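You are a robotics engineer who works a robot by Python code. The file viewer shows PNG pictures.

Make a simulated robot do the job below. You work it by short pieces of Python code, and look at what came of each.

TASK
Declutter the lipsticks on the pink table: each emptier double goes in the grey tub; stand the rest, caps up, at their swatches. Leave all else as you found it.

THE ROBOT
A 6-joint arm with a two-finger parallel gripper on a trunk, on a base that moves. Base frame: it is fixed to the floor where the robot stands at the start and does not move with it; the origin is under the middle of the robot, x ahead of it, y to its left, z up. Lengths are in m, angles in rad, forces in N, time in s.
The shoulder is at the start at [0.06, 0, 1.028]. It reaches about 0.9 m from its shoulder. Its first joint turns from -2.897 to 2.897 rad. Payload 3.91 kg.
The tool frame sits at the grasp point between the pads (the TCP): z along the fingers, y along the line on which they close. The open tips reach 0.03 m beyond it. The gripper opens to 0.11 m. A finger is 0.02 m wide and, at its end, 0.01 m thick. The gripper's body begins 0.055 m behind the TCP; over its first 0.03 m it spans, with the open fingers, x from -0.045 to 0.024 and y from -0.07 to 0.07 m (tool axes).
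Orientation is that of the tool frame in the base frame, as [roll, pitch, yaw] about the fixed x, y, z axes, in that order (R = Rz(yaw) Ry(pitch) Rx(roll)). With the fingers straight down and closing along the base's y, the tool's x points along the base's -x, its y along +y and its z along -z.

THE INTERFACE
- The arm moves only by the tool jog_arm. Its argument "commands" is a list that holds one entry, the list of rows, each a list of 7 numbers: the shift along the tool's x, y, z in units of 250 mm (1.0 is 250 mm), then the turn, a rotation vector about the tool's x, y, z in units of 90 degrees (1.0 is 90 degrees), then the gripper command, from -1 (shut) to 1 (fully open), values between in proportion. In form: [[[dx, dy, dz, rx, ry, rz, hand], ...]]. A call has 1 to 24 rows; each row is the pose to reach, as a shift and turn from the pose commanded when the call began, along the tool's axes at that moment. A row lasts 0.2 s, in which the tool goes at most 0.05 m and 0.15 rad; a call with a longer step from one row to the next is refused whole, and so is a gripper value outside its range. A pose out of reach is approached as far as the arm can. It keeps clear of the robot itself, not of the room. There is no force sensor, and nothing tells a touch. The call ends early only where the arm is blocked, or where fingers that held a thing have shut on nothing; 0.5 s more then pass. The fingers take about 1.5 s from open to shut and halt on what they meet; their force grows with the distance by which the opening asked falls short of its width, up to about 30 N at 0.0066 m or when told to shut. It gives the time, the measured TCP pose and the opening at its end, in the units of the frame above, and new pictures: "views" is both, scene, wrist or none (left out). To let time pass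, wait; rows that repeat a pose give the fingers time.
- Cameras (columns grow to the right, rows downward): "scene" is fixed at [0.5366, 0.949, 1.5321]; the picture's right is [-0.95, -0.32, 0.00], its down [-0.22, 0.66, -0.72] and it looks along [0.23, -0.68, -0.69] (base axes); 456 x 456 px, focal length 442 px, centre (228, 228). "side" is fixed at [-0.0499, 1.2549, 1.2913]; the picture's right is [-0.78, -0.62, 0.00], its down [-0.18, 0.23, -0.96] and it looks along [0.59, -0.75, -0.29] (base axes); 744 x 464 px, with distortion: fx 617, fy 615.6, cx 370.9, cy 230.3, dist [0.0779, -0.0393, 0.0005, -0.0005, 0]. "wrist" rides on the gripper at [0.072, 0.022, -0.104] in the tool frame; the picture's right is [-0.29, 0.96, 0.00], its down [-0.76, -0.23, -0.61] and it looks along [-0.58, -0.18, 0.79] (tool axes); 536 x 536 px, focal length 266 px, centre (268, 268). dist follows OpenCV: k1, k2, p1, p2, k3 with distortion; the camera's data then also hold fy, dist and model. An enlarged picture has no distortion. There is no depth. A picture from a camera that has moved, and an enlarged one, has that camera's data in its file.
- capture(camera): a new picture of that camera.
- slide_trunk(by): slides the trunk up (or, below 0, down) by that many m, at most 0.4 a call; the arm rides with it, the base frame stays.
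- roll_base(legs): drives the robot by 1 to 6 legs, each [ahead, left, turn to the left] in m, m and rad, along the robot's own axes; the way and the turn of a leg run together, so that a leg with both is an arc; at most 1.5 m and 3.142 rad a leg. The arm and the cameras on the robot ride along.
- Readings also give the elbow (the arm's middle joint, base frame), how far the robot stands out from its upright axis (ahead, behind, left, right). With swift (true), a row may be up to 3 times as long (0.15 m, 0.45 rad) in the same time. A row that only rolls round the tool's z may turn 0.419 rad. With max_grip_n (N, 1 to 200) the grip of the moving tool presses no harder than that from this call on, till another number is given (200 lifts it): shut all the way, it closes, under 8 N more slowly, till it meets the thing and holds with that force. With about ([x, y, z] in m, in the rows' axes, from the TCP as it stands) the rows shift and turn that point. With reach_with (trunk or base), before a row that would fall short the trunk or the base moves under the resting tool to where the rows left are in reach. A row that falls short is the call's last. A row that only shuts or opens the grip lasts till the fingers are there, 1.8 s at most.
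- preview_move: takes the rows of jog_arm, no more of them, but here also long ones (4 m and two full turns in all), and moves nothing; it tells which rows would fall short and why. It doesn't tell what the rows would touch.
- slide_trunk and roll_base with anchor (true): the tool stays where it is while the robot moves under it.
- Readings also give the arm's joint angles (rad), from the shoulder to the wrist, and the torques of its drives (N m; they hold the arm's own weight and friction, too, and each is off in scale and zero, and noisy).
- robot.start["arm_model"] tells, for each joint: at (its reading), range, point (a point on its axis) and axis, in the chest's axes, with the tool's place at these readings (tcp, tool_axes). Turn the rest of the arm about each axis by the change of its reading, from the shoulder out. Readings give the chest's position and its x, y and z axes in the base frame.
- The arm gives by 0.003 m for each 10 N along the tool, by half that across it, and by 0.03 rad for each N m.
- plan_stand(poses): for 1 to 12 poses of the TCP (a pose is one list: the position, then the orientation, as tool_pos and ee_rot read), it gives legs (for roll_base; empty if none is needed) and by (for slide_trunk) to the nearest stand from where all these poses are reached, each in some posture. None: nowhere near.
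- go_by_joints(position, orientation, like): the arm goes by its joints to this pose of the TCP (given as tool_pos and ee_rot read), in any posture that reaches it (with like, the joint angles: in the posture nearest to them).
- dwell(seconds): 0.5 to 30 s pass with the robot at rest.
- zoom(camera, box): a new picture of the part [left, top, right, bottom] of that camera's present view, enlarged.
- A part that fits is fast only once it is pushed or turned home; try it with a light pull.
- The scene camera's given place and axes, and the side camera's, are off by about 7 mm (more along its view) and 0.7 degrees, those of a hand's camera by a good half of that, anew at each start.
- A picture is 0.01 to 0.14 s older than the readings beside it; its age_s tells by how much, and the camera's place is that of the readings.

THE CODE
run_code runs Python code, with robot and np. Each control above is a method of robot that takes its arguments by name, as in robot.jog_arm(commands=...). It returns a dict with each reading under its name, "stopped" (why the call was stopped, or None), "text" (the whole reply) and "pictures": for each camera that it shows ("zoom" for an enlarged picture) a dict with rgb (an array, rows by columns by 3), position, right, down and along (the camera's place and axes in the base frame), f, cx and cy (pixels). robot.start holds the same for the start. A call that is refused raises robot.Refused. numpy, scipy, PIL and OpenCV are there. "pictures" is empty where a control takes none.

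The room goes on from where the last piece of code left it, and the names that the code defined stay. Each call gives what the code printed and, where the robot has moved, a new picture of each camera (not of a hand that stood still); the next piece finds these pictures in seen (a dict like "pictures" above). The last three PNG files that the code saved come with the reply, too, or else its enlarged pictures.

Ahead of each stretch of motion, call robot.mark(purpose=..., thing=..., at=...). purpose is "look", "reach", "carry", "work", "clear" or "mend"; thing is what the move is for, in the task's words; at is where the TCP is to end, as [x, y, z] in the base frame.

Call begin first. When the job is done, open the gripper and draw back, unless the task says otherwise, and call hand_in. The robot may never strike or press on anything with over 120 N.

Request:
begin()

```text
The code runs in /workdir/runs/start0.
t: 0.0
tool_pos: [0.4406, -0.1446, 1.0169]
ee_rot: [-3.141, 0.001, 3.141]
finger_gap: 0.1103
joint angles: [0.361, 0.38, 0.0, 1.58, 0.0, 1.182, -0.361]
joint torques: [0.29, -12.22, 0.06, -6.26, -0.09, 0.22, 0.11]
elbow: [0.1611, -0.0357, 1.3765]
trunk travel left (down, up): [-0.468, 0.122]
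robot x, y, heading: [-0.0043, -0.0003, 0.004]
stands out: [0.491, 0.296, 0.296, 0.296]
chest position: [0.0003, -0.0005, 1.028]
chest axes: [[1.0, 0.0, -0.0005], [0.0, 1.0, -0.0002], [0.0005, 0.0002, 1.0]]
at 0 s; pictures: scene, wrist, side
```

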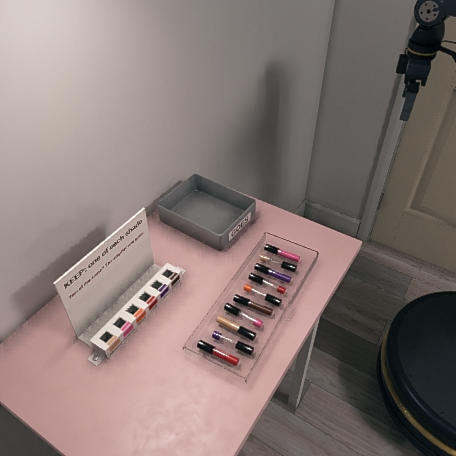

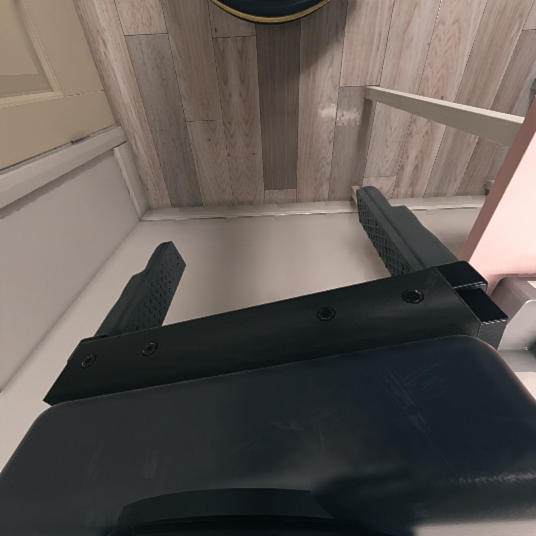

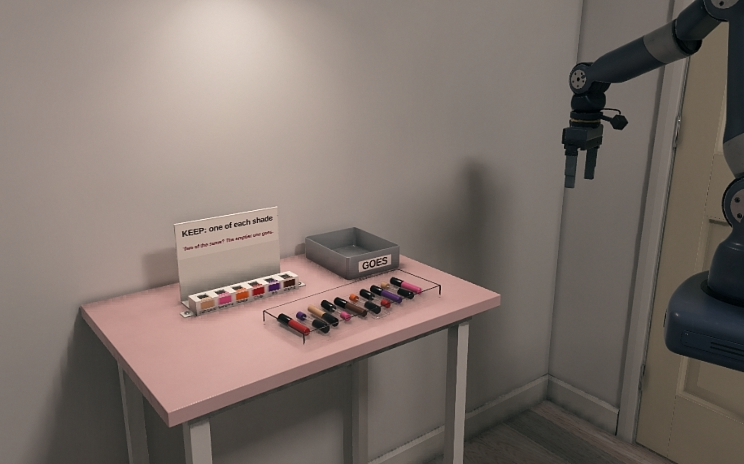

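```python
from PIL import Image
import cv2
print(robot.start.keys())
print(robot.start['arm_model'])
def Z(cam,box,name):
    r=robot.zoom(camera=cam,box=box)
    p=r['pictures']['zoom']
    Image.fromarray(p['rgb']).save(name)
    print({k:v for k,v in p.items() if k!='rgb'},p['rgb'].shape)
    return p
z1=Z('scene',[180,230,330,380],'z1.png')
z2=Z('scene',[50,210,200,360],'z2.png')
z3=Z('side',[260,230,450,380],'z3.png')
```

```text
dict_keys(['stopped', 'text', 't', 'tool_pos', 'ee_rot', 'finger_gap', 'joint angles', 'joint torques', 'elbow', 'trunk travel left (down, up)', 'robot x, y, heading', 'stands out', 'chest position', 'chest axes', 'pictures', 'arm_model'])
{'at': [0.36146, 0.37961, 0.0, 1.5797, 0.0, 1.18229, -0.36163], 'range': [[-2.86234, 2.86234], [-1.46608, 2.05949], [0.0, 0.0], [0.03491, 2.6529], [-2.86234, 2.86234], [-2.00713, 2.00713], [-3.00197, 3.00197]], 'point': [[0.0596, -0.0001, -0.1654], [0.0595, -0.0002, 0.0002], [0.0973, -0.0145, 0.1016], [0.1594, -0.0381, 0.3494], [0.2419, -0.0692, 0.281], [0.4397, -0.144, 0.1945], [0.4398, -0.144, 0.1245]], 'axis': [[0.0005, 0.0002, -1.0], [0.3537, 0.9354, 0.0003], [0.0, 0.0, 0.0], [0.3537, 0.9354, 0.0003], [0.8658, -0.3273, -0.3785], [0.3537, 0.9354, 0.0003], [0.0005, 0.0001, -1.0]], 'slides': [False, False, False, False, False, False, False], 'tcp': [0.4398, -0.144, -0.0105], 'tool_axes': [[-1.0, -0.0001, -0.0005], [-0.0001, 1.0, 0.0001], [0.0005, 0.0001, -1.0]]}
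{'position': array([0.5366, 0.949 , 1.5321]), 'right': array([-0.9479, -0.3185,  0.    ]), 'down': array([-0.2208,  0.657 , -0.7209]), 'along': array([ 0.2296, -0.6833, -0.6931]), 'f': 1342.2, 'cx': 145.9, 'cy': -6.1, 'age_s': 0.098} (456, 456, 3)
{'position': array([0.5366, 0.949 , 1.5321]), 'right': array([-0.9479, -0.3185,  0.    ]), 'down': array([-0.2208,  0.657 , -0.7209]), 'along': array([ 0.2296, -0.6833, -0.6931]), 'f': 1342.2, 'cx': 541.1, 'cy': 54.7, 'age_s': 0.098} (456, 456, 3)
{'position': array([-0.0499,  1.2549,  1.2913]), 'right': array([-0.7843, -0.6204,  0.    ]), 'down': array([-0.1781,  0.2251, -0.9579]), 'along': array([ 0.5943, -0.7513, -0.287 ]), 'f': 1904.3, 'cx': 420.7, 'cy': 0.9, 'age_s': 0.096} (462, 744, 3)
at 0 s; pictures: z1.png, z2.png, z3.png
```

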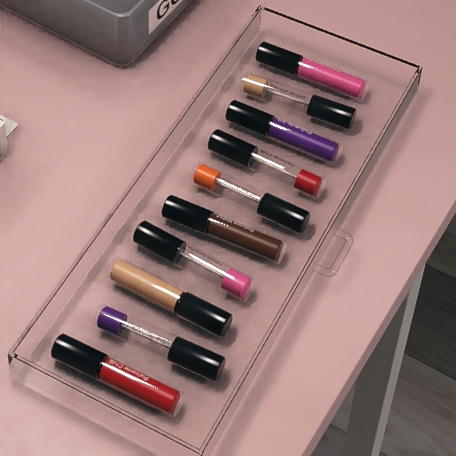

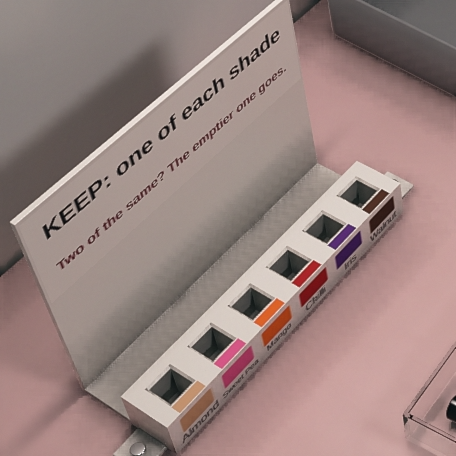

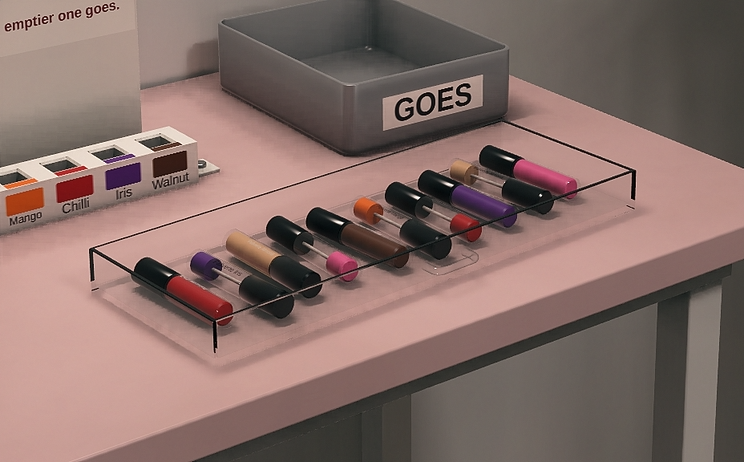

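```python
def ZZ(cam,box,name,s=2):
    r=robot.zoom(camera=cam,box=box)
    p=r['pictures']['zoom']
    im=Image.fromarray(p['rgb']); im=im.resize((im.width*s,im.height*s),Image.BICUBIC); im.save(name)
    print(name,{k:v for k,v in p.items() if k in('f','cx','cy')},p['rgb'].shape)
    return p
z4=ZZ('scene',[250,225,326,301],'z1.png')
z5=ZZ('scene',[178,312,254,388],'z2.png')
z6=ZZ('scene',[240,275,316,351],'z3.png')
```

```text
z1.png {'f': 2649.1, 'cx': -132.0, 'cy': 18.0} (456, 456, 3)
z2.png {'f': 2649.1, 'cx': 300.0, 'cy': -504.0} (456, 456, 3)
z3.png {'f': 2649.1, 'cx': -72.0, 'cy': -282.0} (456, 456, 3)
at 0 s; pictures: z1.png, z2.png, z3.png
```

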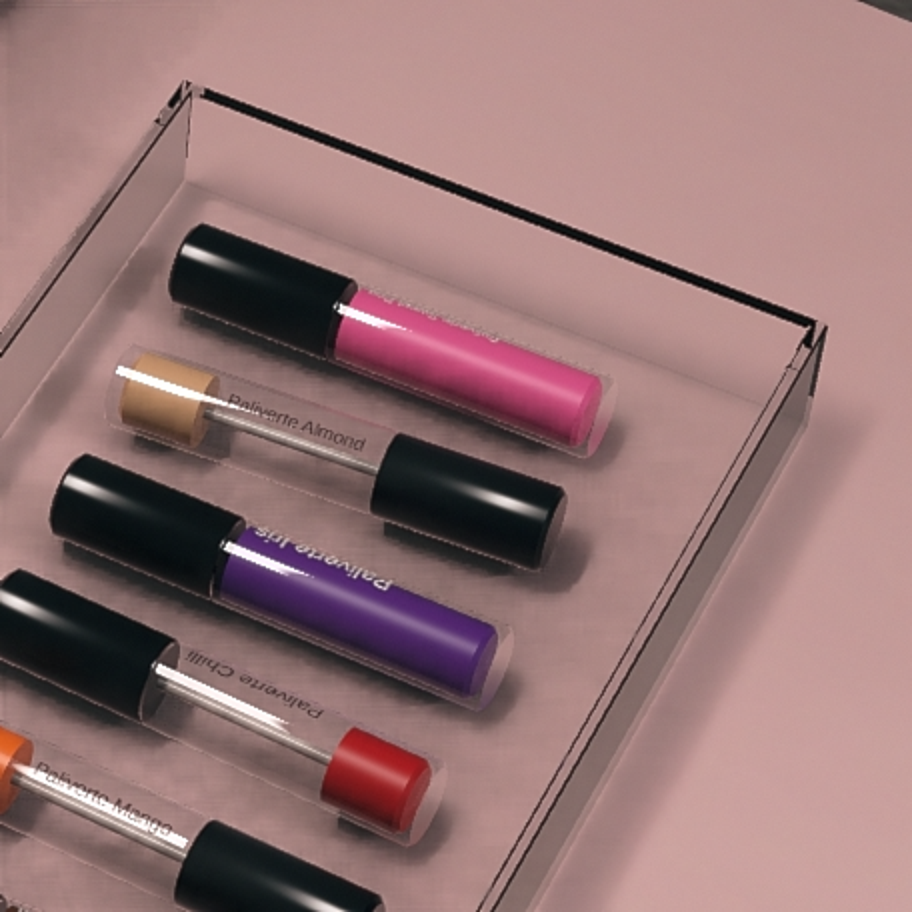

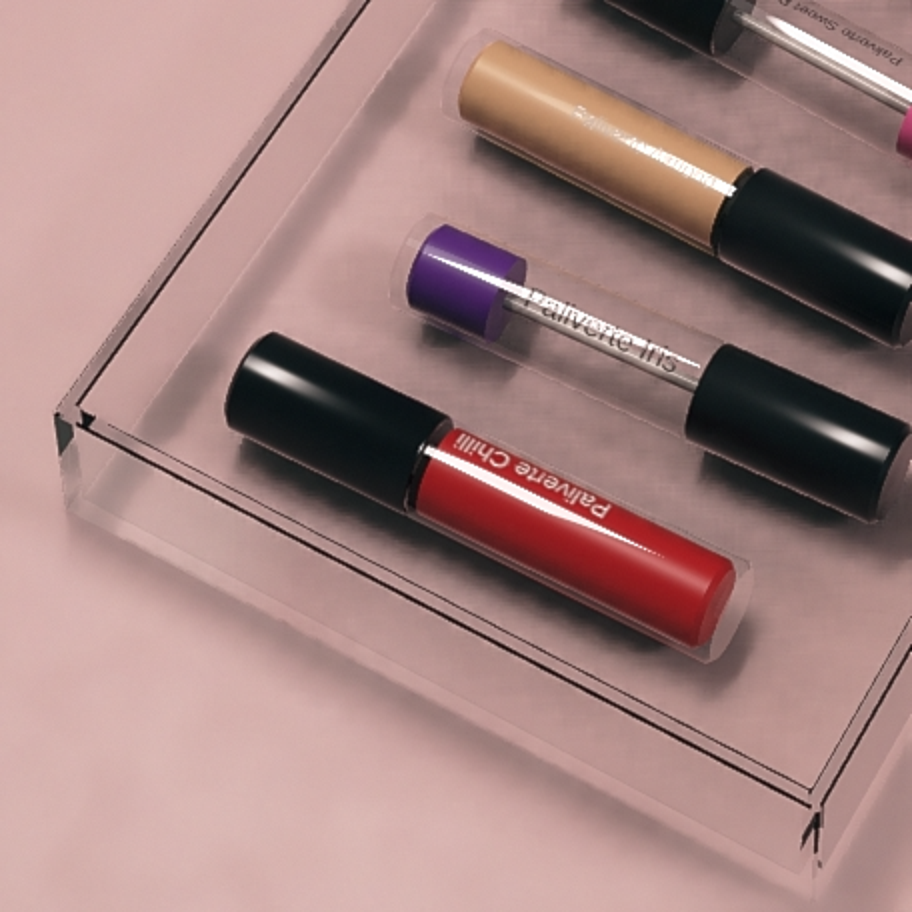

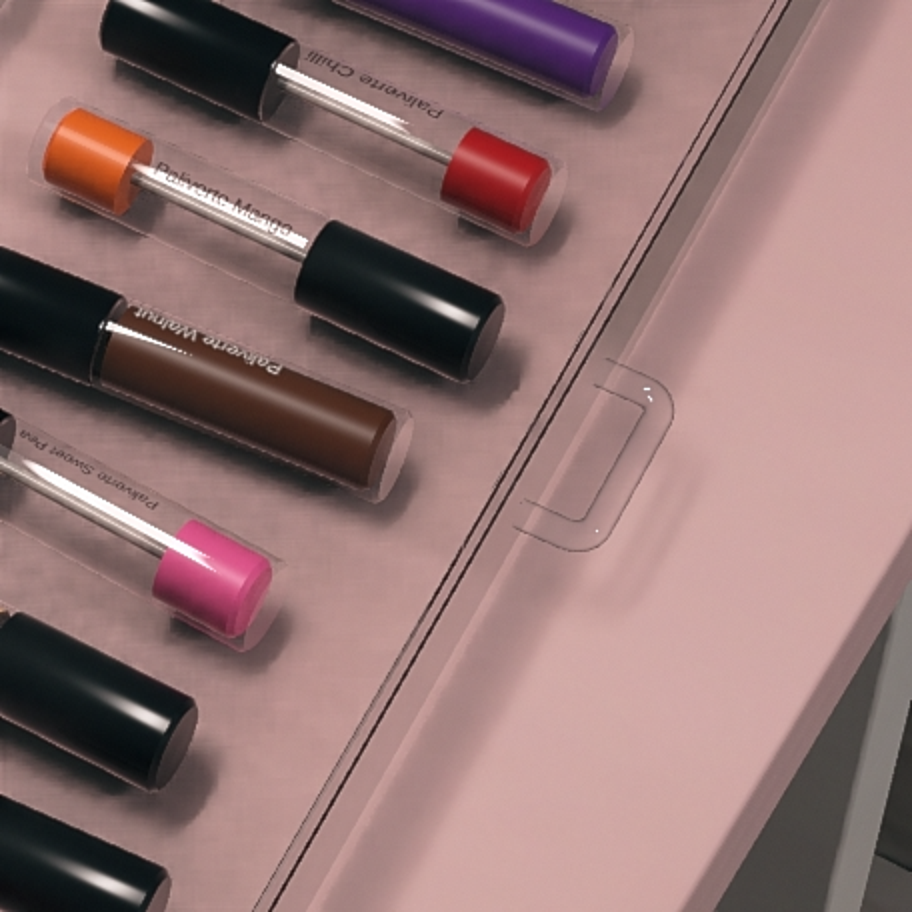

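```python
z7=ZZ('side',[250,280,374,357],'z1.png')
z8=ZZ('side',[335,255,459,332],'z2.png')
z9=ZZ('side',[175,255,309,338],'z3.png')
```

```text
z1.png {'f': 3706.2, 'cx': 724.3, 'cy': -298.2} (462, 744, 3)
z2.png {'f': 3702.4, 'cx': 215.5, 'cy': -148.5} (462, 744, 3)
z3.png {'f': 3434.5, 'cx': 1084.5, 'cy': -136.9} (462, 744, 3)
at 0 s; pictures: z1.png, z2.png, z3.png
```

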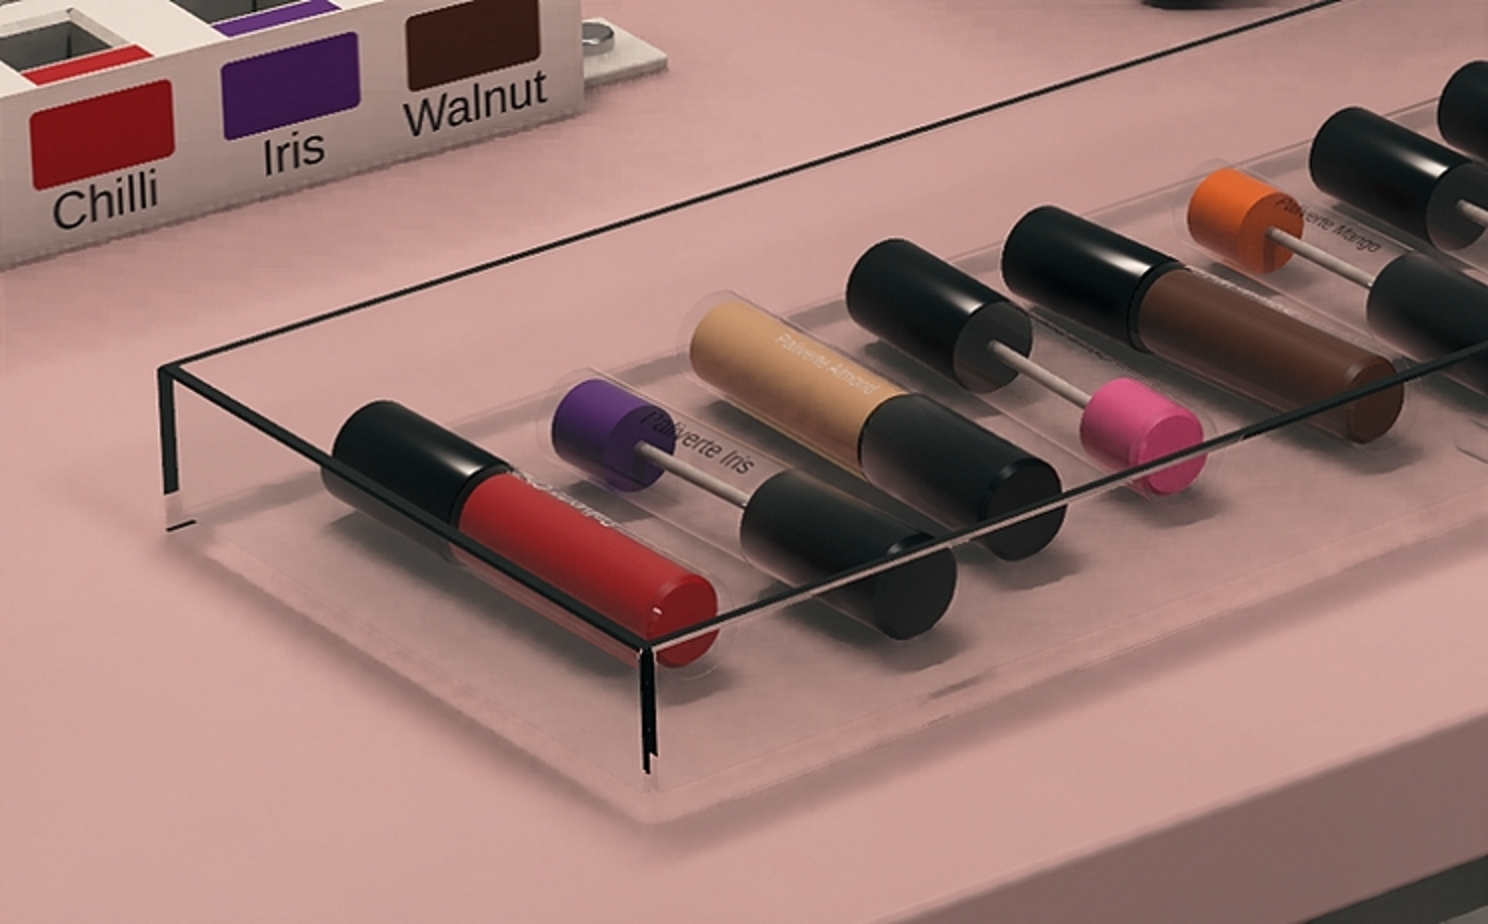

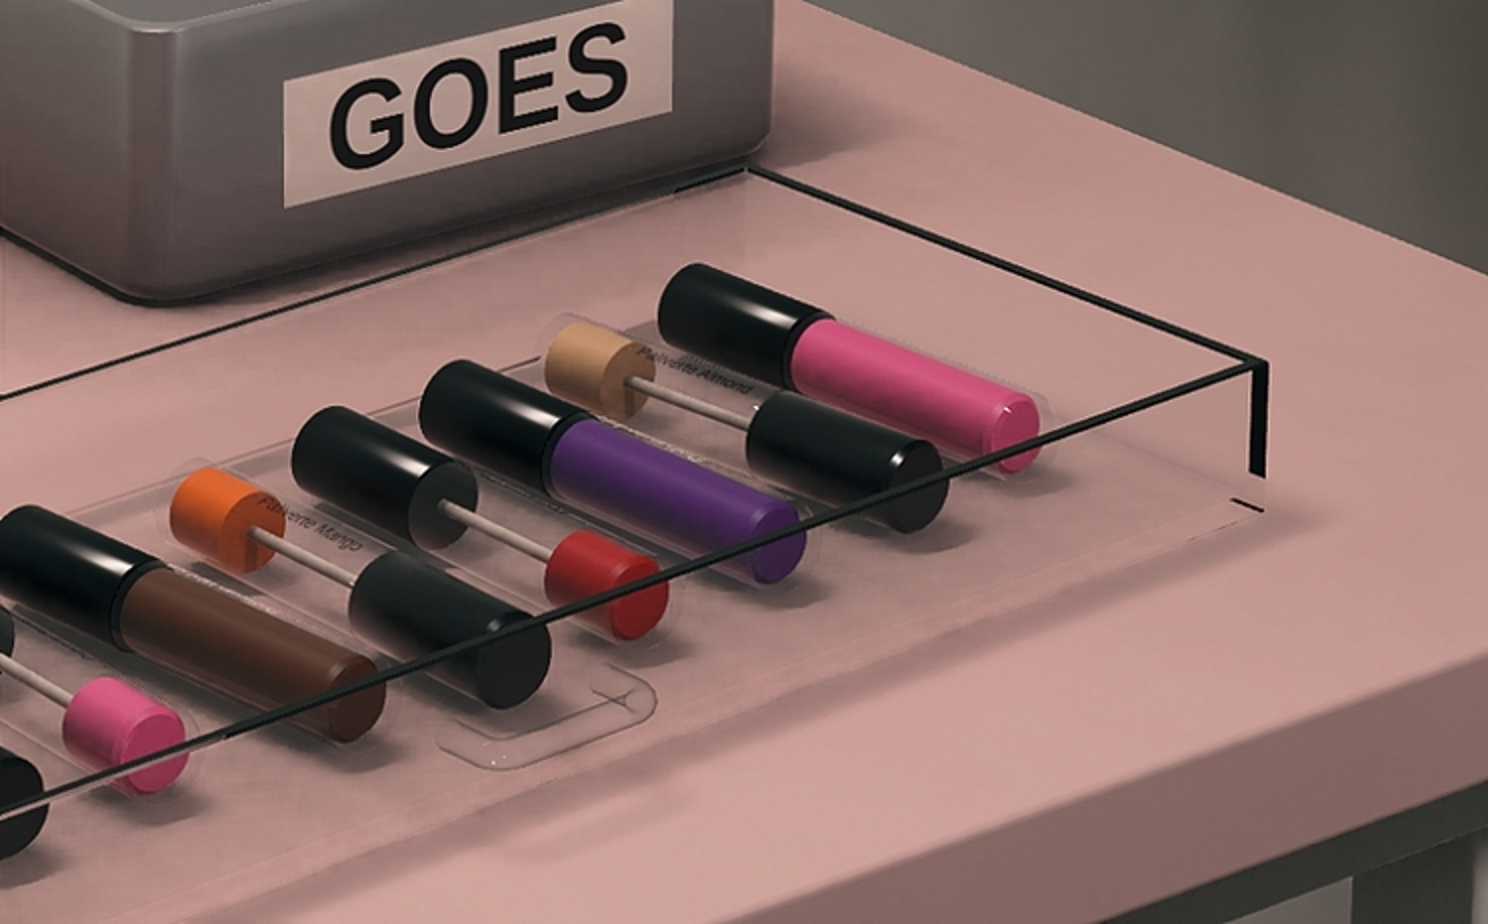

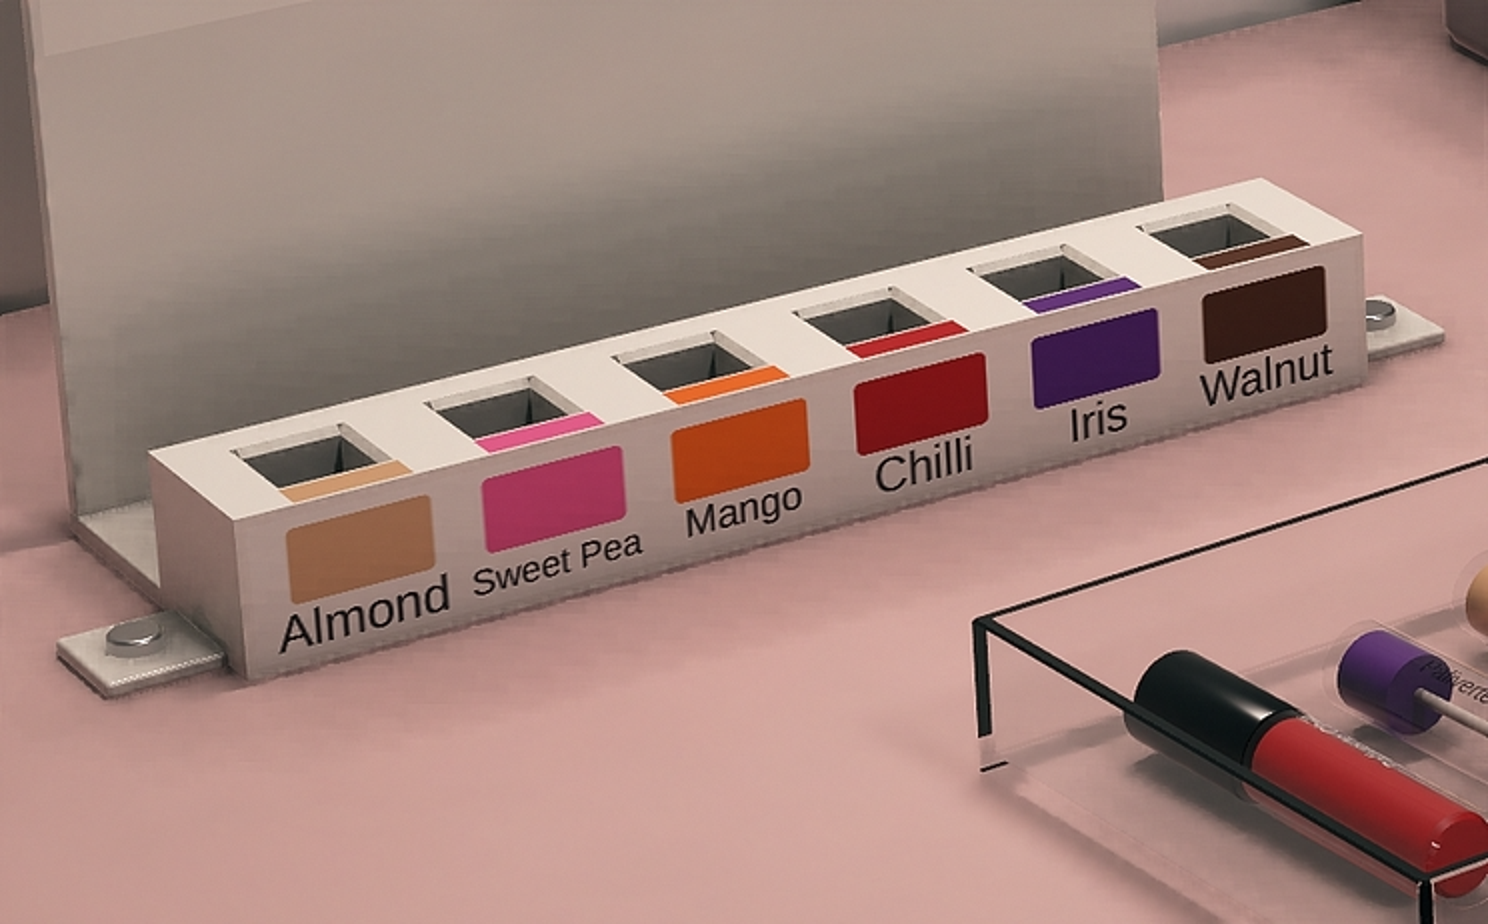

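```python
z10=ZZ('scene',[80,295,156,371],'z1.png')
z11=ZZ('scene',[120,250,196,326],'z2.png')
z12=ZZ('scene',[150,155,264,269],'z3.png')
```

```text
z1.png {'f': 2649.1, 'cx': 888.0, 'cy': -402.0} (456, 456, 3)
z2.png {'f': 2649.1, 'cx': 648.0, 'cy': -132.0} (456, 456, 3)
z3.png {'f': 1766.1, 'cx': 312.0, 'cy': 292.0} (456, 456, 3)
at 0 s; pictures: z1.png, z2.png, z3.png
```

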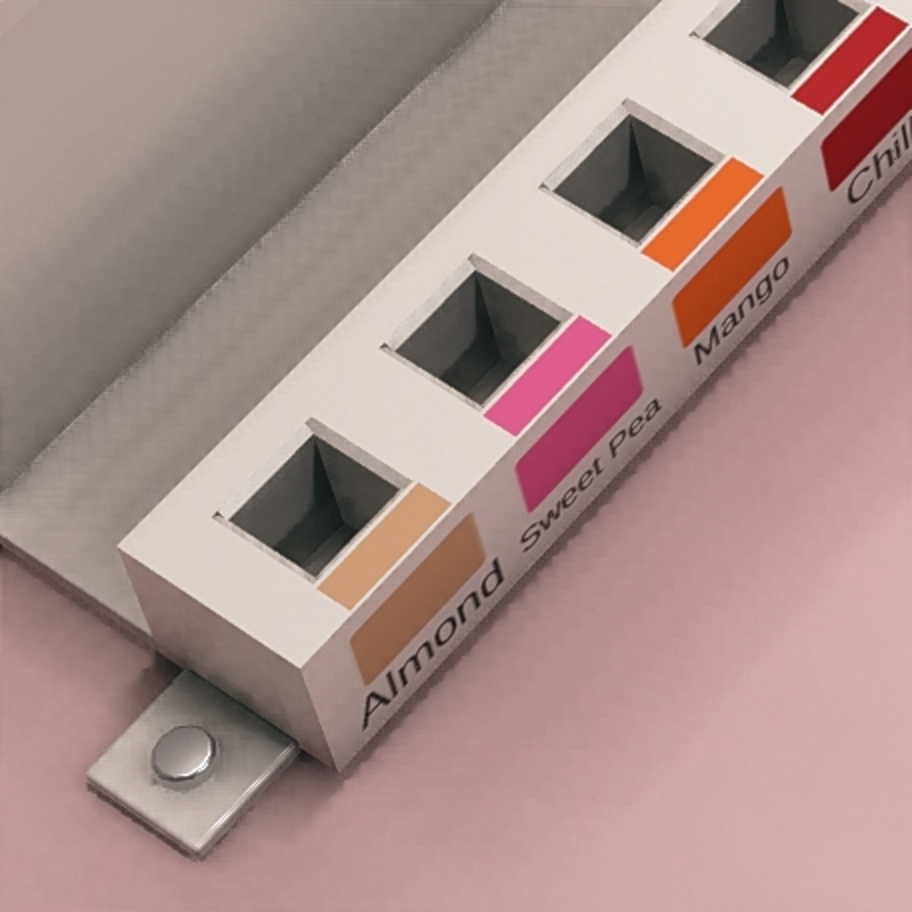

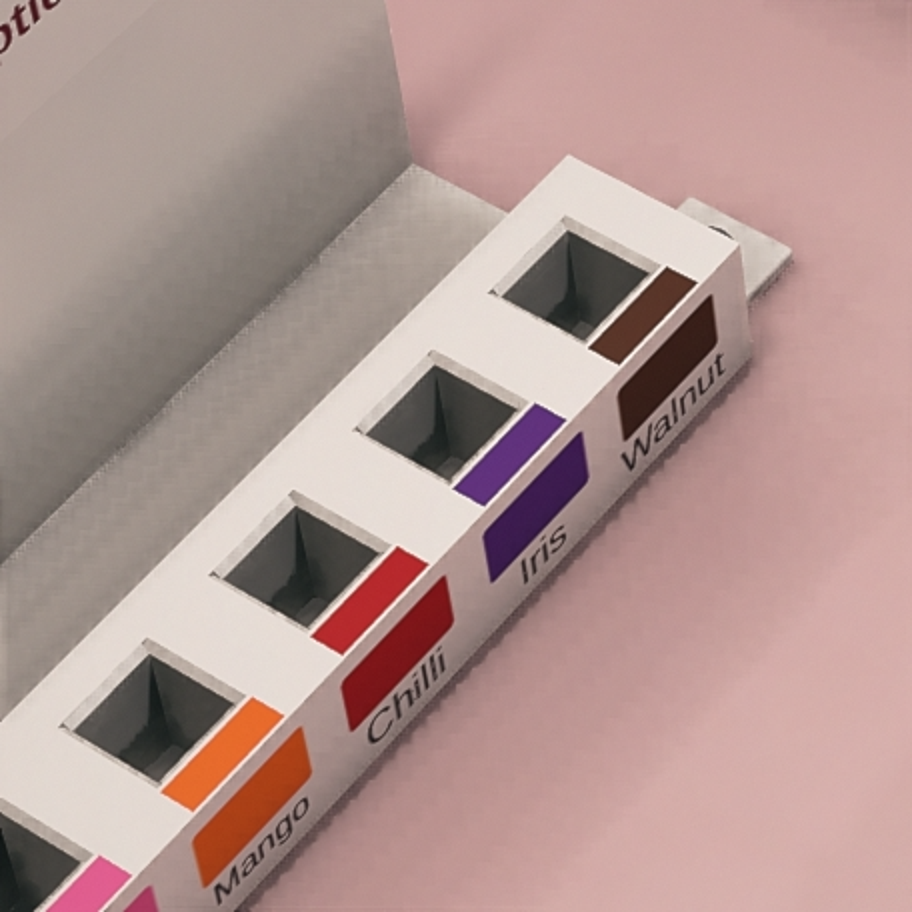

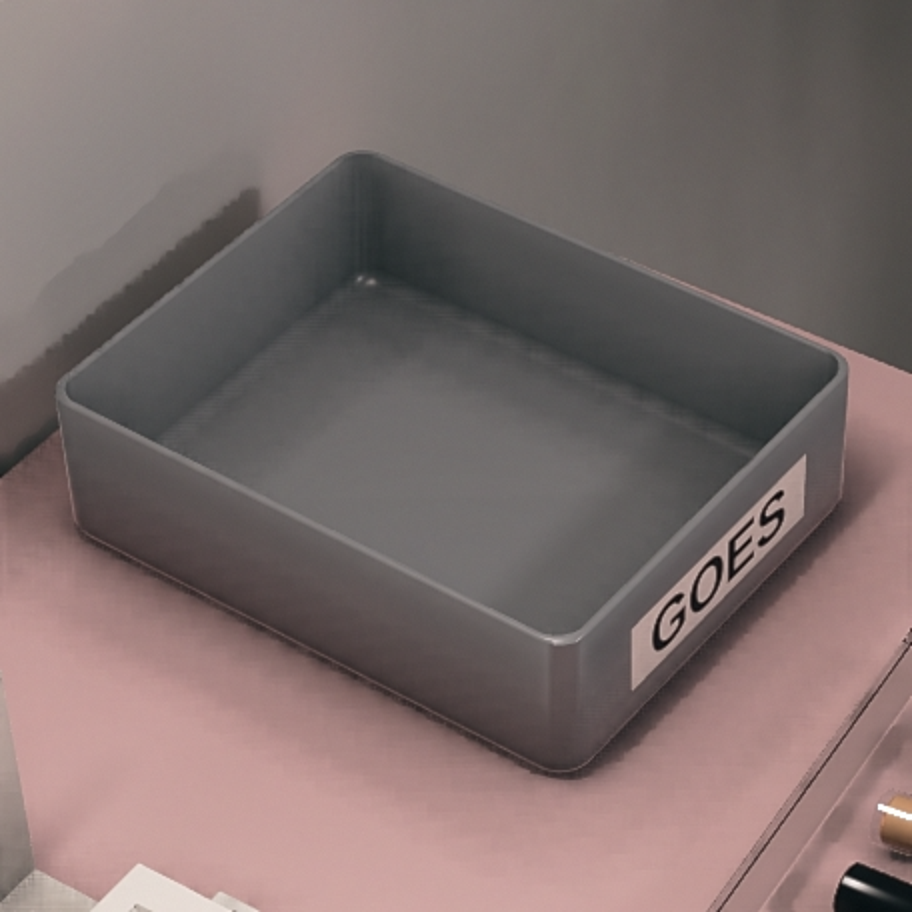

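```python
z13=ZZ('side',[290,212,414,289],'z1.png')
z14=ZZ('side',[150,195,336,311],'z2.png')
z15=ZZ('side',[480,45,728,200],'z3.png')
```

```text
z1.png {'f': 3694.5, 'cx': 484.8, 'cy': 109.7} (462, 744, 3)
z2.png {'f': 2453.6, 'cx': 876.1, 'cy': 140.5} (462, 744, 3)
z3.png {'f': 1845.3, 'cx': -313.4, 'cy': 550.9} (462, 744, 3)
at 0 s; pictures: z1.png, z2.png, z3.png
```

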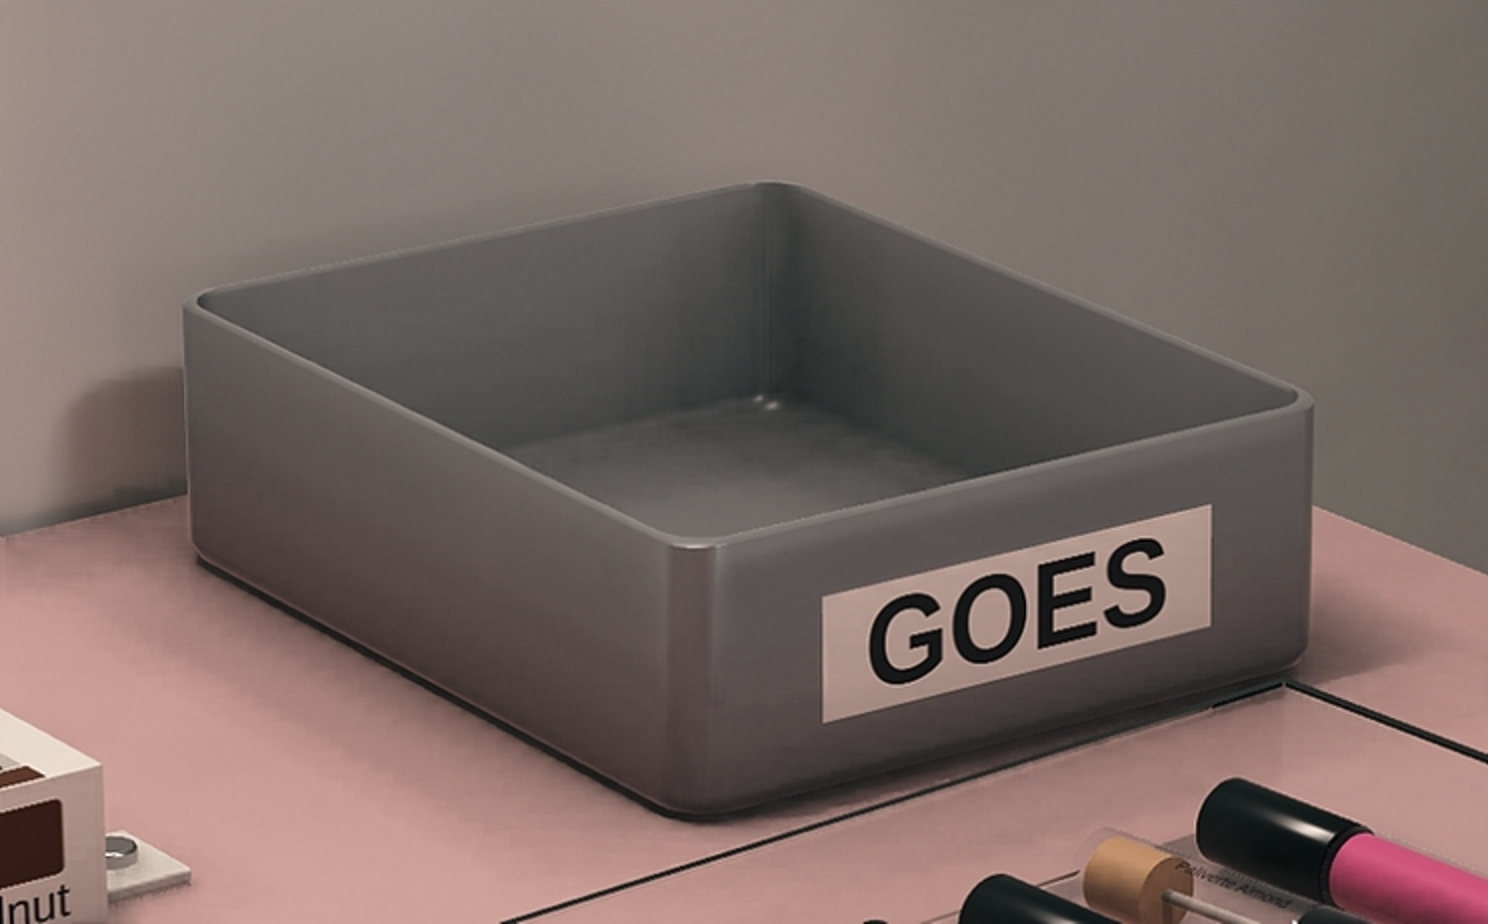

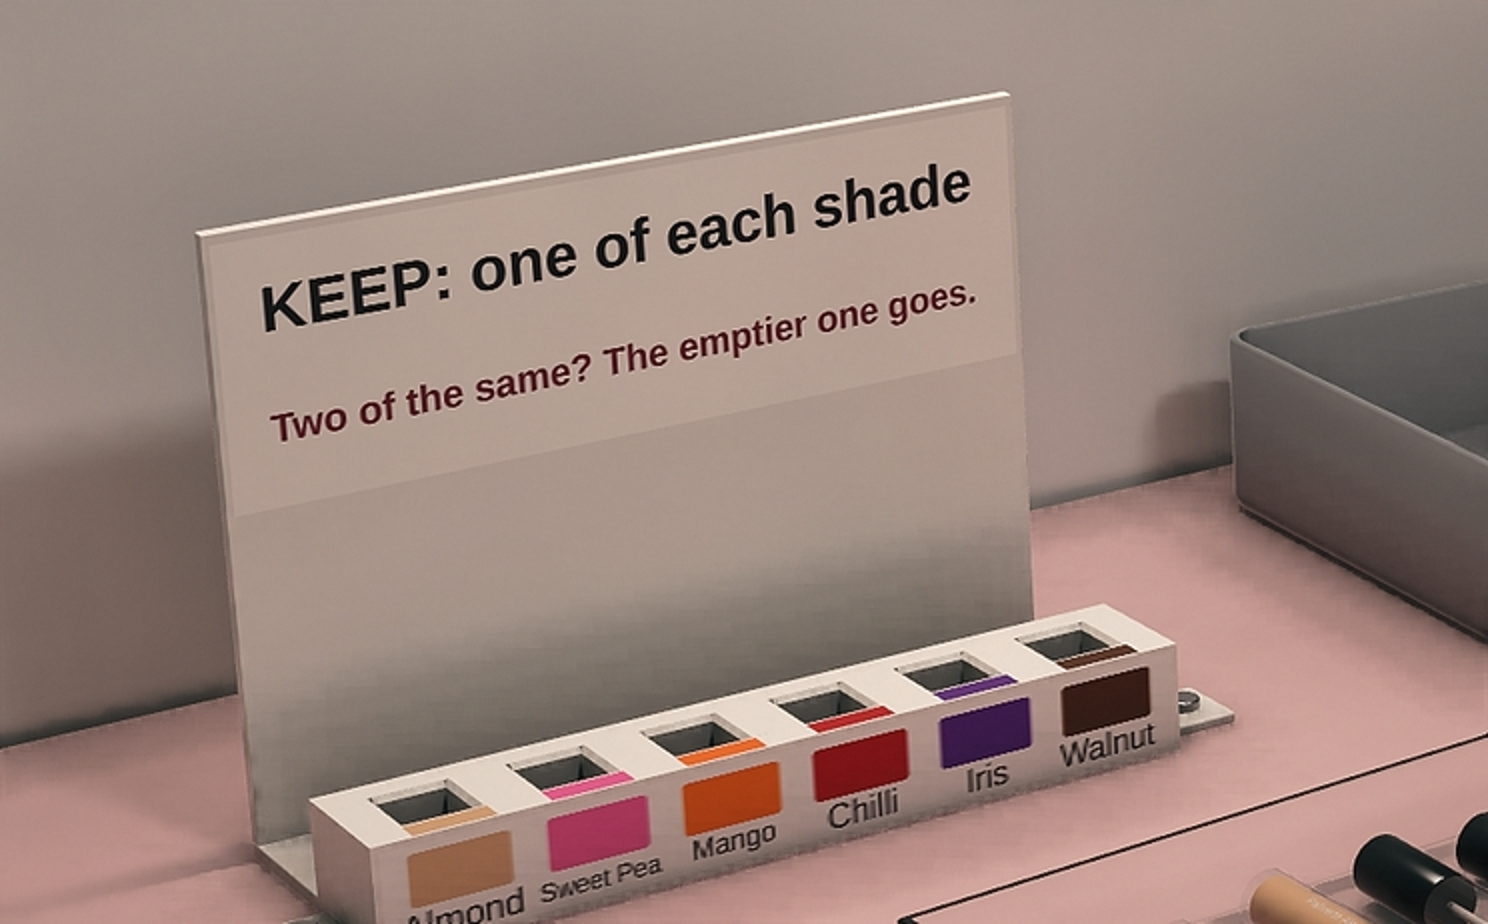

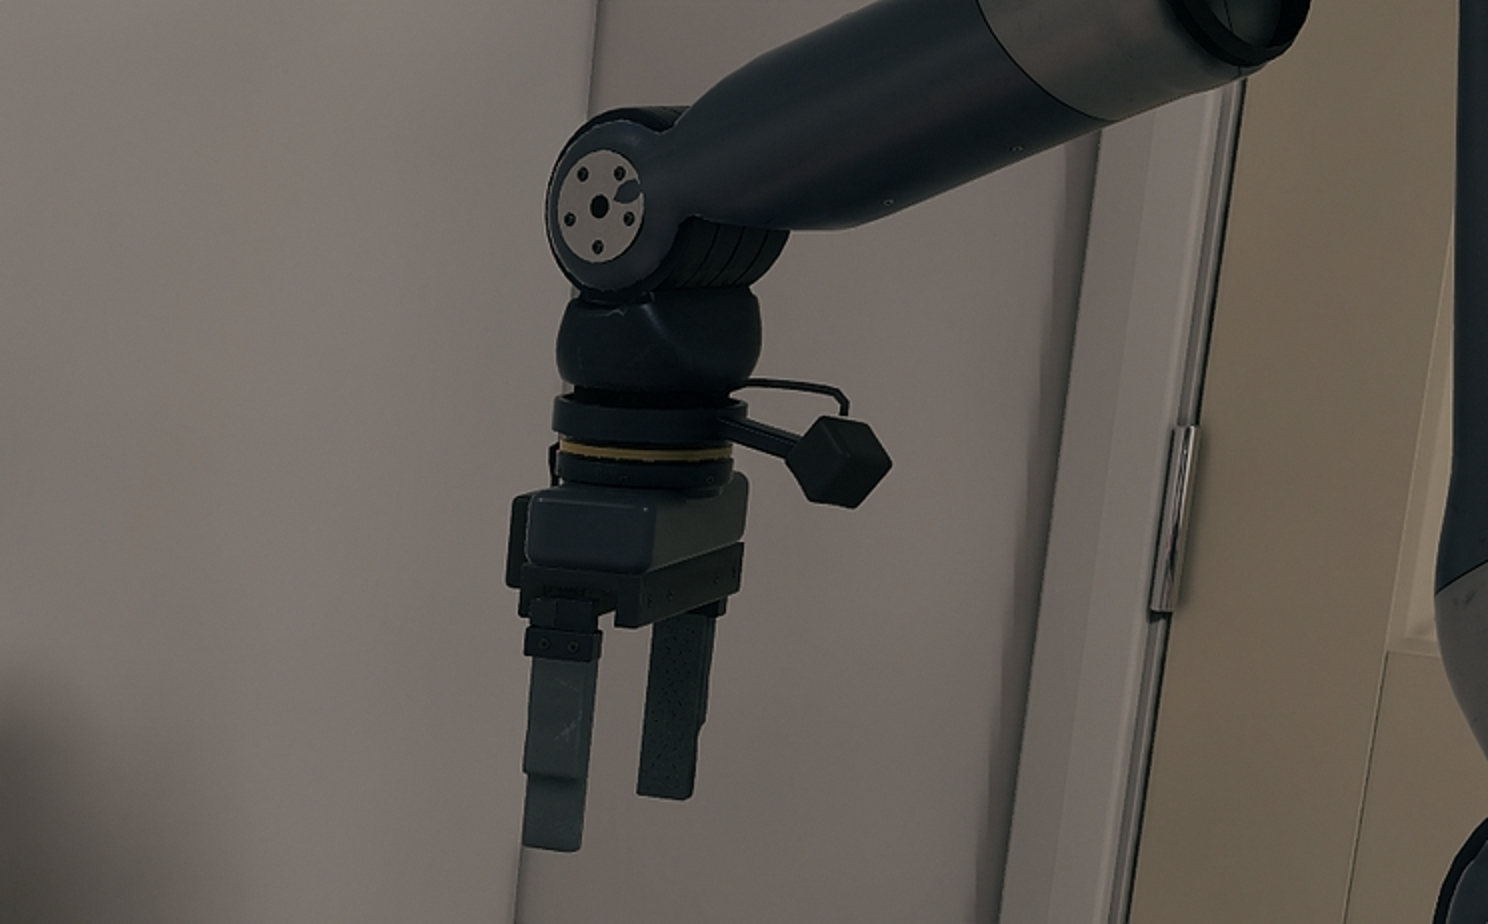

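```python
np.set_printoptions(precision=4,suppress=True,linewidth=150)
from scipy.spatial.transform import Rotation as Rot
def ray(p,uv,s=2):
    u,v=uv[0]/s,uv[1]/s
    d=p['along']+p['right']*(u-p['cx'])/p['f']+p['down']*(v-p['cy'])/p['f']
    return np.array(p['position']),d/np.linalg.norm(d)
def tri(*rs):
    A=np.zeros((3,3));b=np.zeros(3)
    for o,d in rs:
        M=np.eye(3)-np.outer(d,d);A+=M;b+=M@o
    x=np.linalg.solve(A,b)
    return x,[round(float(np.linalg.norm(np.cross(x-o,d))),4) for o,d in rs]
def onz(r,z):
    o,d=r;return o+d*(z-o[2])/d[2]
obs={
'trayBL':[(z5,(57,412)),(z7,(160,368))],
'trayFL':[(z5,(815,812)),(z7,(648,650))],
'trayFR':[(z4,(828,322)),(z8,(1268,360))],
'trayBR':[(z4,(187,80)),(z8,(748,166))],
'rackBL':[(z10,(117,547)),(z9,(149,451))],
'rackFL':[(z10,(302,669)),(z9,(233,520))],
'rackFR':[(z11,(738,245)),(z9,(1363,234))],
'rackBR':[(z11,(569,154)),(z9,(1262,178))],
'rackFLb':[(z10,(337,772)),(z9,(247,680))],
'labTL':[(z12,(631,630)),(z13,(822,598))],
'labBL':[(z12,(632,691)),(z13,(822,723))],
'labTR':[(z12,(806,454)),(z13,(1212,504))],
'labBR':[(z12,(804,515)),(z13,(1211,625))],
'tubFL':[(z12,(563,642)),(z13,(692,546))],
'tubBR':[(z12,(360,151)),(z13,(775,182))],
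'tubBL':[(z12,(57,388)),(z13,(185,303))],
'tubFR':[(z12,(848,366)),(z13,(1312,400))],
'signL':[(z2,(22,440)),(z14,(196,231))],
}
for k,v in obs.items():
    print(k,*tri(*[ray(p,uv) for p,uv in v]))
```

```text
trayBL [0.7474 0.5679 0.8276] [0.0041, 0.0041]
trayFL [0.6205 0.5931 0.8287] [0.0044, 0.0044]
trayFR [0.5573 0.2632 0.83  ] [0.0012, 0.0012]
trayBR [0.6841 0.2369 0.8277] [0.0015, 0.0015]
rackBL [0.9112 0.611  0.8292] [0.005, 0.005]
rackFL [0.8741 0.6207 0.8295] [0.0048, 0.0048]
rackFR [0.8195 0.4045 0.829 ] [0.0034, 0.0034]
rackBR [0.8563 0.3946 0.8289] [0.0032, 0.0032]
rackFLb [0.8743 0.6208 0.8   ] [0.0049, 0.0049]
labTL [0.7574 0.2805 0.8394] [0.0022, 0.0022]
labBL [0.757  0.2811 0.8155] [0.0021, 0.0021]
labTR [0.732  0.1953 0.8401] [0.0018, 0.0018]
labBR [0.7316 0.1958 0.8162] [0.0018, 0.0018]
tubFL [0.7691 0.3035 0.853 ] [0.0025, 0.0025]
tubBR [0.9033 0.1175 0.8542] [0.0015, 0.0015]
tubBL [0.9465 0.2502 0.8517] [0.0019, 0.0019]
tubFR [0.727  0.1704 0.8553] [0.0017, 0.0017]
signL [0.9558 0.5971 0.9614] [0.0043, 0.0043]
at 0 s; pictures: none, as the robot has not moved
```

```python
from scipy.optimize import least_squares
am=robot.start['arm_model']
Q0=np.array(am['at']);PT=np.array(am['point']);AX=np.array(am['axis']);RNG=np.array(am['range'])
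TCP0=np.array(am['tcp']);R0=np.array(am['tool_axes']).T
def fk(q):
    p=TCP0.copy();R=R0.copy()
    for i in range(6,-1,-1):
        if i==2: continue
        Ri=Rot.from_rotvec(AX[i]/np.linalg.norm(AX[i])*(q[i]-Q0[i])).as_matrix()
        p=PT[i]+Ri@(p-PT[i]);R=Ri@R
    return p,R
IDX=[0,1,3,4,5,6]
def Rz(a): return Rot.from_euler('z',a).as_matrix()
def Ry(a): return Rot.from_euler('y',a).as_matrix()
def ik(p,R,stand,q0):
    c=np.array([stand[0],stand[1],stand[3]]);Rc=Rz(stand[2])
    pl=Rc.T@(p-c);Rl=Rc.T@R
    def f(x):
        q=np.zeros(7);q[IDX]=x
        a,B=fk(q)
        return np.r_[a-pl,0.3*Rot.from_matrix(B@Rl.T).as_rotvec()]
    s=least_squares(f,np.array(q0)[IDX],method='lm')
    q=np.zeros(7);q[IDX]=s.x
    return q,np.linalg.norm(s.fun)
RD=np.diag([-1.,1,-1])
def ori(yaw,fwd,roll=0):
    # fwd>0: fingers point ahead-down
    return Rz(yaw)@Ry(-fwd)@RD@Rz(roll)
sc=robot.start['pictures']['scene']
for uv in [(362,241),(238,456),(0,400),(0,345),(150,208)]:
    print(uv,onz(ray(sc,uv,1),0.80))
d=np.radians
print(ori(0,d(45)))
poses={'p1':([0.65,0.27,0.835],ori(d(-11),d(-42))),'p10':([0.72,0.555,0.835],ori(d(-11),d(-42))),
'd2':([0.63,0.3,0.835],ori(d(-11),0)),'d9':([0.67,0.53,0.835],ori(d(-11),0)),
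'tub':([0.84,0.21,0.84],ori(d(-16),0)),
'hA':([0.87,0.60,0.89],ori(d(-14),d(48))),'hW':([0.825,0.42,0.89],ori(d(-14),d(48))),'hWup':([0.825,0.42,0.95],ori(d(-14),d(48))),
'm5':([0.61,0.41,0.835],ori(d(-11),d(42),np.pi)),'a8':([0.63,0.505,0.835],ori(d(-11),d(42),np.pi))}
for stand in [(0.15,0.3,0,1.028),(0.15,0.3,0,1.14),(0.13,0.35,0,1.1),(0.15,0.45,0,1.1)]:
    print(stand)
    for k,(p,R) in poses.items():
        q0=Q0.copy();q0[0]=0;q0[6]=0 if k not in('m5','a8') else -2.8
        q,e=ik(np.array(p),R,stand,q0);print('  ',k,q,round(e,4))
```

```text
(362, 241) [0.4704 0.1695 0.8   ]
(238, 456) [0.6013 0.7076 0.8   ]
(0, 400) [1.0125 0.7514 0.8   ]
(0, 345) [1.0836 0.6636 0.8   ]
(150, 208) [0.9878 0.2209 0.8   ]
[[-0.7071  0.      0.7071]
 [ 0.      1.      0.    ]
 [-0.7071  0.     -0.7071]]
(0.15, 0.3, 0, 1.028)
   p1 [0.097  1.1496 0.     1.0323 0.0638 1.6908 0.0784] 0.0
   p10 [-0.3411  1.5033  0.      0.2663  0.3838  2.0028  0.5806] 0.0
   d2 [-0.0004  0.7488  0.      1.6884 -0.0002  0.7049  0.1925] 0.0
   d9 [-0.4635  0.9187  0.      1.3264  0.0002  0.8971  0.6553] 0.0
   tub [ 0.1415  1.2103  0.      0.6994 -0.0002  1.2324  0.1378] 0.0
   hA [-0.5815  1.1681  0.      0.8473 -0.9533  0.7341  1.4355] 0.0
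   hW [-0.3239  0.9028  0.      1.4149 -1.4074  0.4173  1.7961] 0.0
   hWup [-0.3239  0.7883  0.      1.4008 -1.1422  0.4552  1.504 ] 0.0
   m5 [-0.4741  0.7446  0.      2.0866  0.9862 -0.5185 -3.5326] 0.0
   a8 [-0.6806  0.8111  0.      1.8637  1.4749 -0.5406 -3.8758] 0.0
(0.15, 0.3, 0, 1.14)
   p1 [0.0971 1.383  0.     0.936  0.0633 1.5539 0.0696] 0.0
   p10 [-0.3411  1.82    0.     -0.0603  0.3855  2.012   0.5847] 0.0
   d2 [-0.0004  1.0294  0.      1.6467 -0.0002  0.466   0.1925] 0.0
   d9 [-0.4635  1.1526  0.      1.286   0.0002  0.7036  0.6553] 0.0
   tub [ 0.1415  1.4077  0.      0.6518 -0.0002  1.0826  0.1378] 0.0
   hA [-0.5816  1.3783  0.      0.7847  2.0364 -0.6576 -1.5086] 0.0
   hW [-0.324   1.15    0.      1.3629  1.2964 -0.4283 -0.8669] 0.0
   hWup [-0.324   1.0132  0.      1.4033  1.5096 -0.4121 -1.1002] 0.0
   m5 [-0.4741  1.1257  0.      1.9773  0.6941 -0.7025 -3.1788] 0.0
   a8 [-0.6807  1.1363  0.      1.7674  1.1289 -0.6026 -3.4662] 0.0
(0.13, 0.35, 0, 1.1)
   p1 [0.1763 1.355  0.     0.8387 0.0104 1.6813 0.0129] 0.0
   p10 [-0.2629  1.7069  0.      0.0559  0.3352  2.0361  0.5035] 0.0
   d2 [ 0.1126  0.9552  0.      1.5915 -0.0003  0.5954  0.0795] 0.0
   d9 [-0.3587  1.0618  0.      1.3191  0.0001  0.7613  0.5506] 0.0
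   tub [ 0.2117  1.4327  0.      0.4619 -0.0002  1.2475  0.0675] 0.0
   hA [-0.4943  1.2756  0.      0.8703  2.0549 -0.6005 -1.591 ] 0.0
   hW [-0.2161  1.0671  0.      1.3691  1.3544 -0.3448 -1.0209] 0.0
   hWup [-0.2161  0.9383  0.      1.39    1.6589 -0.3377 -1.3438] 0.0
   m5 [-0.2935  0.9925  0.      2.0303  0.5588 -0.6294 -3.236 ] 0.0
   a8 [-0.5354  1.0123  0.      1.8534  1.012  -0.5521 -3.4945] 0.0
(0.15, 0.45, 0, 1.1)
   p1 [ 0.3439  1.371   0.      0.8009 -0.1025  1.6968 -0.1261] 0.0
   p10 [-0.1218  1.4888  0.      0.5312  0.215   1.8246  0.2914] 0.0
   d2 [ 0.3423  0.9594  0.      1.5801 -0.0005  0.6026 -0.15  ] 0.0
   d9 [-0.1724  0.9893  0.      1.5014 -0.      0.6515  0.3643] 0.0
   tub [ 0.3634  1.4748  0.      0.3715 -0.0003  1.2958 -0.0842] 0.0
   hA [-0.3499  1.1474  0.      1.17    1.7454 -0.436  -1.3384] 0.0
   hW [-0.0151  1.0198  0.      1.4931  0.795  -0.2703 -0.6009] 0.0
   hWup [-0.0151  0.8831  0.      1.5142  1.1978 -0.2061 -1.0149] 0.0
   m5 [ 0.0514  0.9946  0.      2.1257  0.1442 -0.7114 -3.1465] 0.0
   a8 [-0.2774  0.9924  0.      2.0345  0.5377 -0.6319 -3.2297] 0.0
at 0 s; pictures: none, as the robot has not moved
```

```python
stand=(0.18,0.30,0,1.028)
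for k,(p,R) in poses.items():
    q0=Q0.copy();q0[0]=0;q0[6]=0
    if k in('m5','a8'): q0[4]=-2;q0[5]=.5
    q,e=ik(np.array(p),R,stand,q0);print('  ',k,q,round(e,4))
robot.mark(purpose='reach',thing='the lipsticks on the pink table',at=[0.62,0.155,1.017])
r=robot.roll_base(legs=[[0.18,0.30,0]])
print(r['text'])
last=r
```

```text
p1 [0.1023 1.0865 0.     1.175  0.0598 1.6116 0.0692] 0.0
   p10 [-0.3564  1.3711  0.      0.5479  0.3723  1.8585  0.5363] 0.0
   d2 [-0.0005  0.7005  0.      1.7933 -0.0002  0.6484  0.1925] 0.0
   d9 [-0.491   0.8674  0.      1.4349  0.0002  0.8398  0.6828] 0.0
   tub [ 0.1484  1.1221  0.      0.8824 -0.0002  1.1376  0.1308] 0.0
   hA [-0.6095  1.1033  0.      0.9844 -1.0241  0.7151  1.5472] 0.0
   hW [-0.3445  0.8525  0.      1.5253  1.612  -0.4257 -1.1957] 0.0
   hWup [-0.3444  0.7305  0.      1.5112 -1.243   0.451   1.6297] 0.0
   m5 [-0.5242  0.726   0.      2.1684 -2.1813  0.5657 -0.3046] 0.0
   a8 [-0.7352  0.7863  0.      1.9391 -1.6942  0.5695 -0.6437] 0.0
t: 2.3
tool_pos: [0.619, 0.1557, 1.0175]
ee_rot: [-3.141, -0.001, 3.141]
finger_gap: 0.1103
joint angles: [0.361, 0.38, 0.0, 1.58, -0.002, 1.183, -0.361]
joint torques: [-0.3, -11.91, 0.37, -6.49, 0.04, 0.16, 0.08]
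elbow: [0.3395, 0.2594, 1.3814]
trunk travel left (down, up): [-0.468, 0.122]
robot x, y, heading: [0.1806, 0.2992, 0.003]
stands out: [0.491, 0.296, 0.296, 0.296]
chest position: [0.1776, 0.3004, 1.0282]
chest axes: [[1.0, -0.0001, -0.0003], [0.0001, 1.0, 0.0002], [0.0003, -0.0002, 1.0]]
at 2 s; pictures: scene, wrist, side
```

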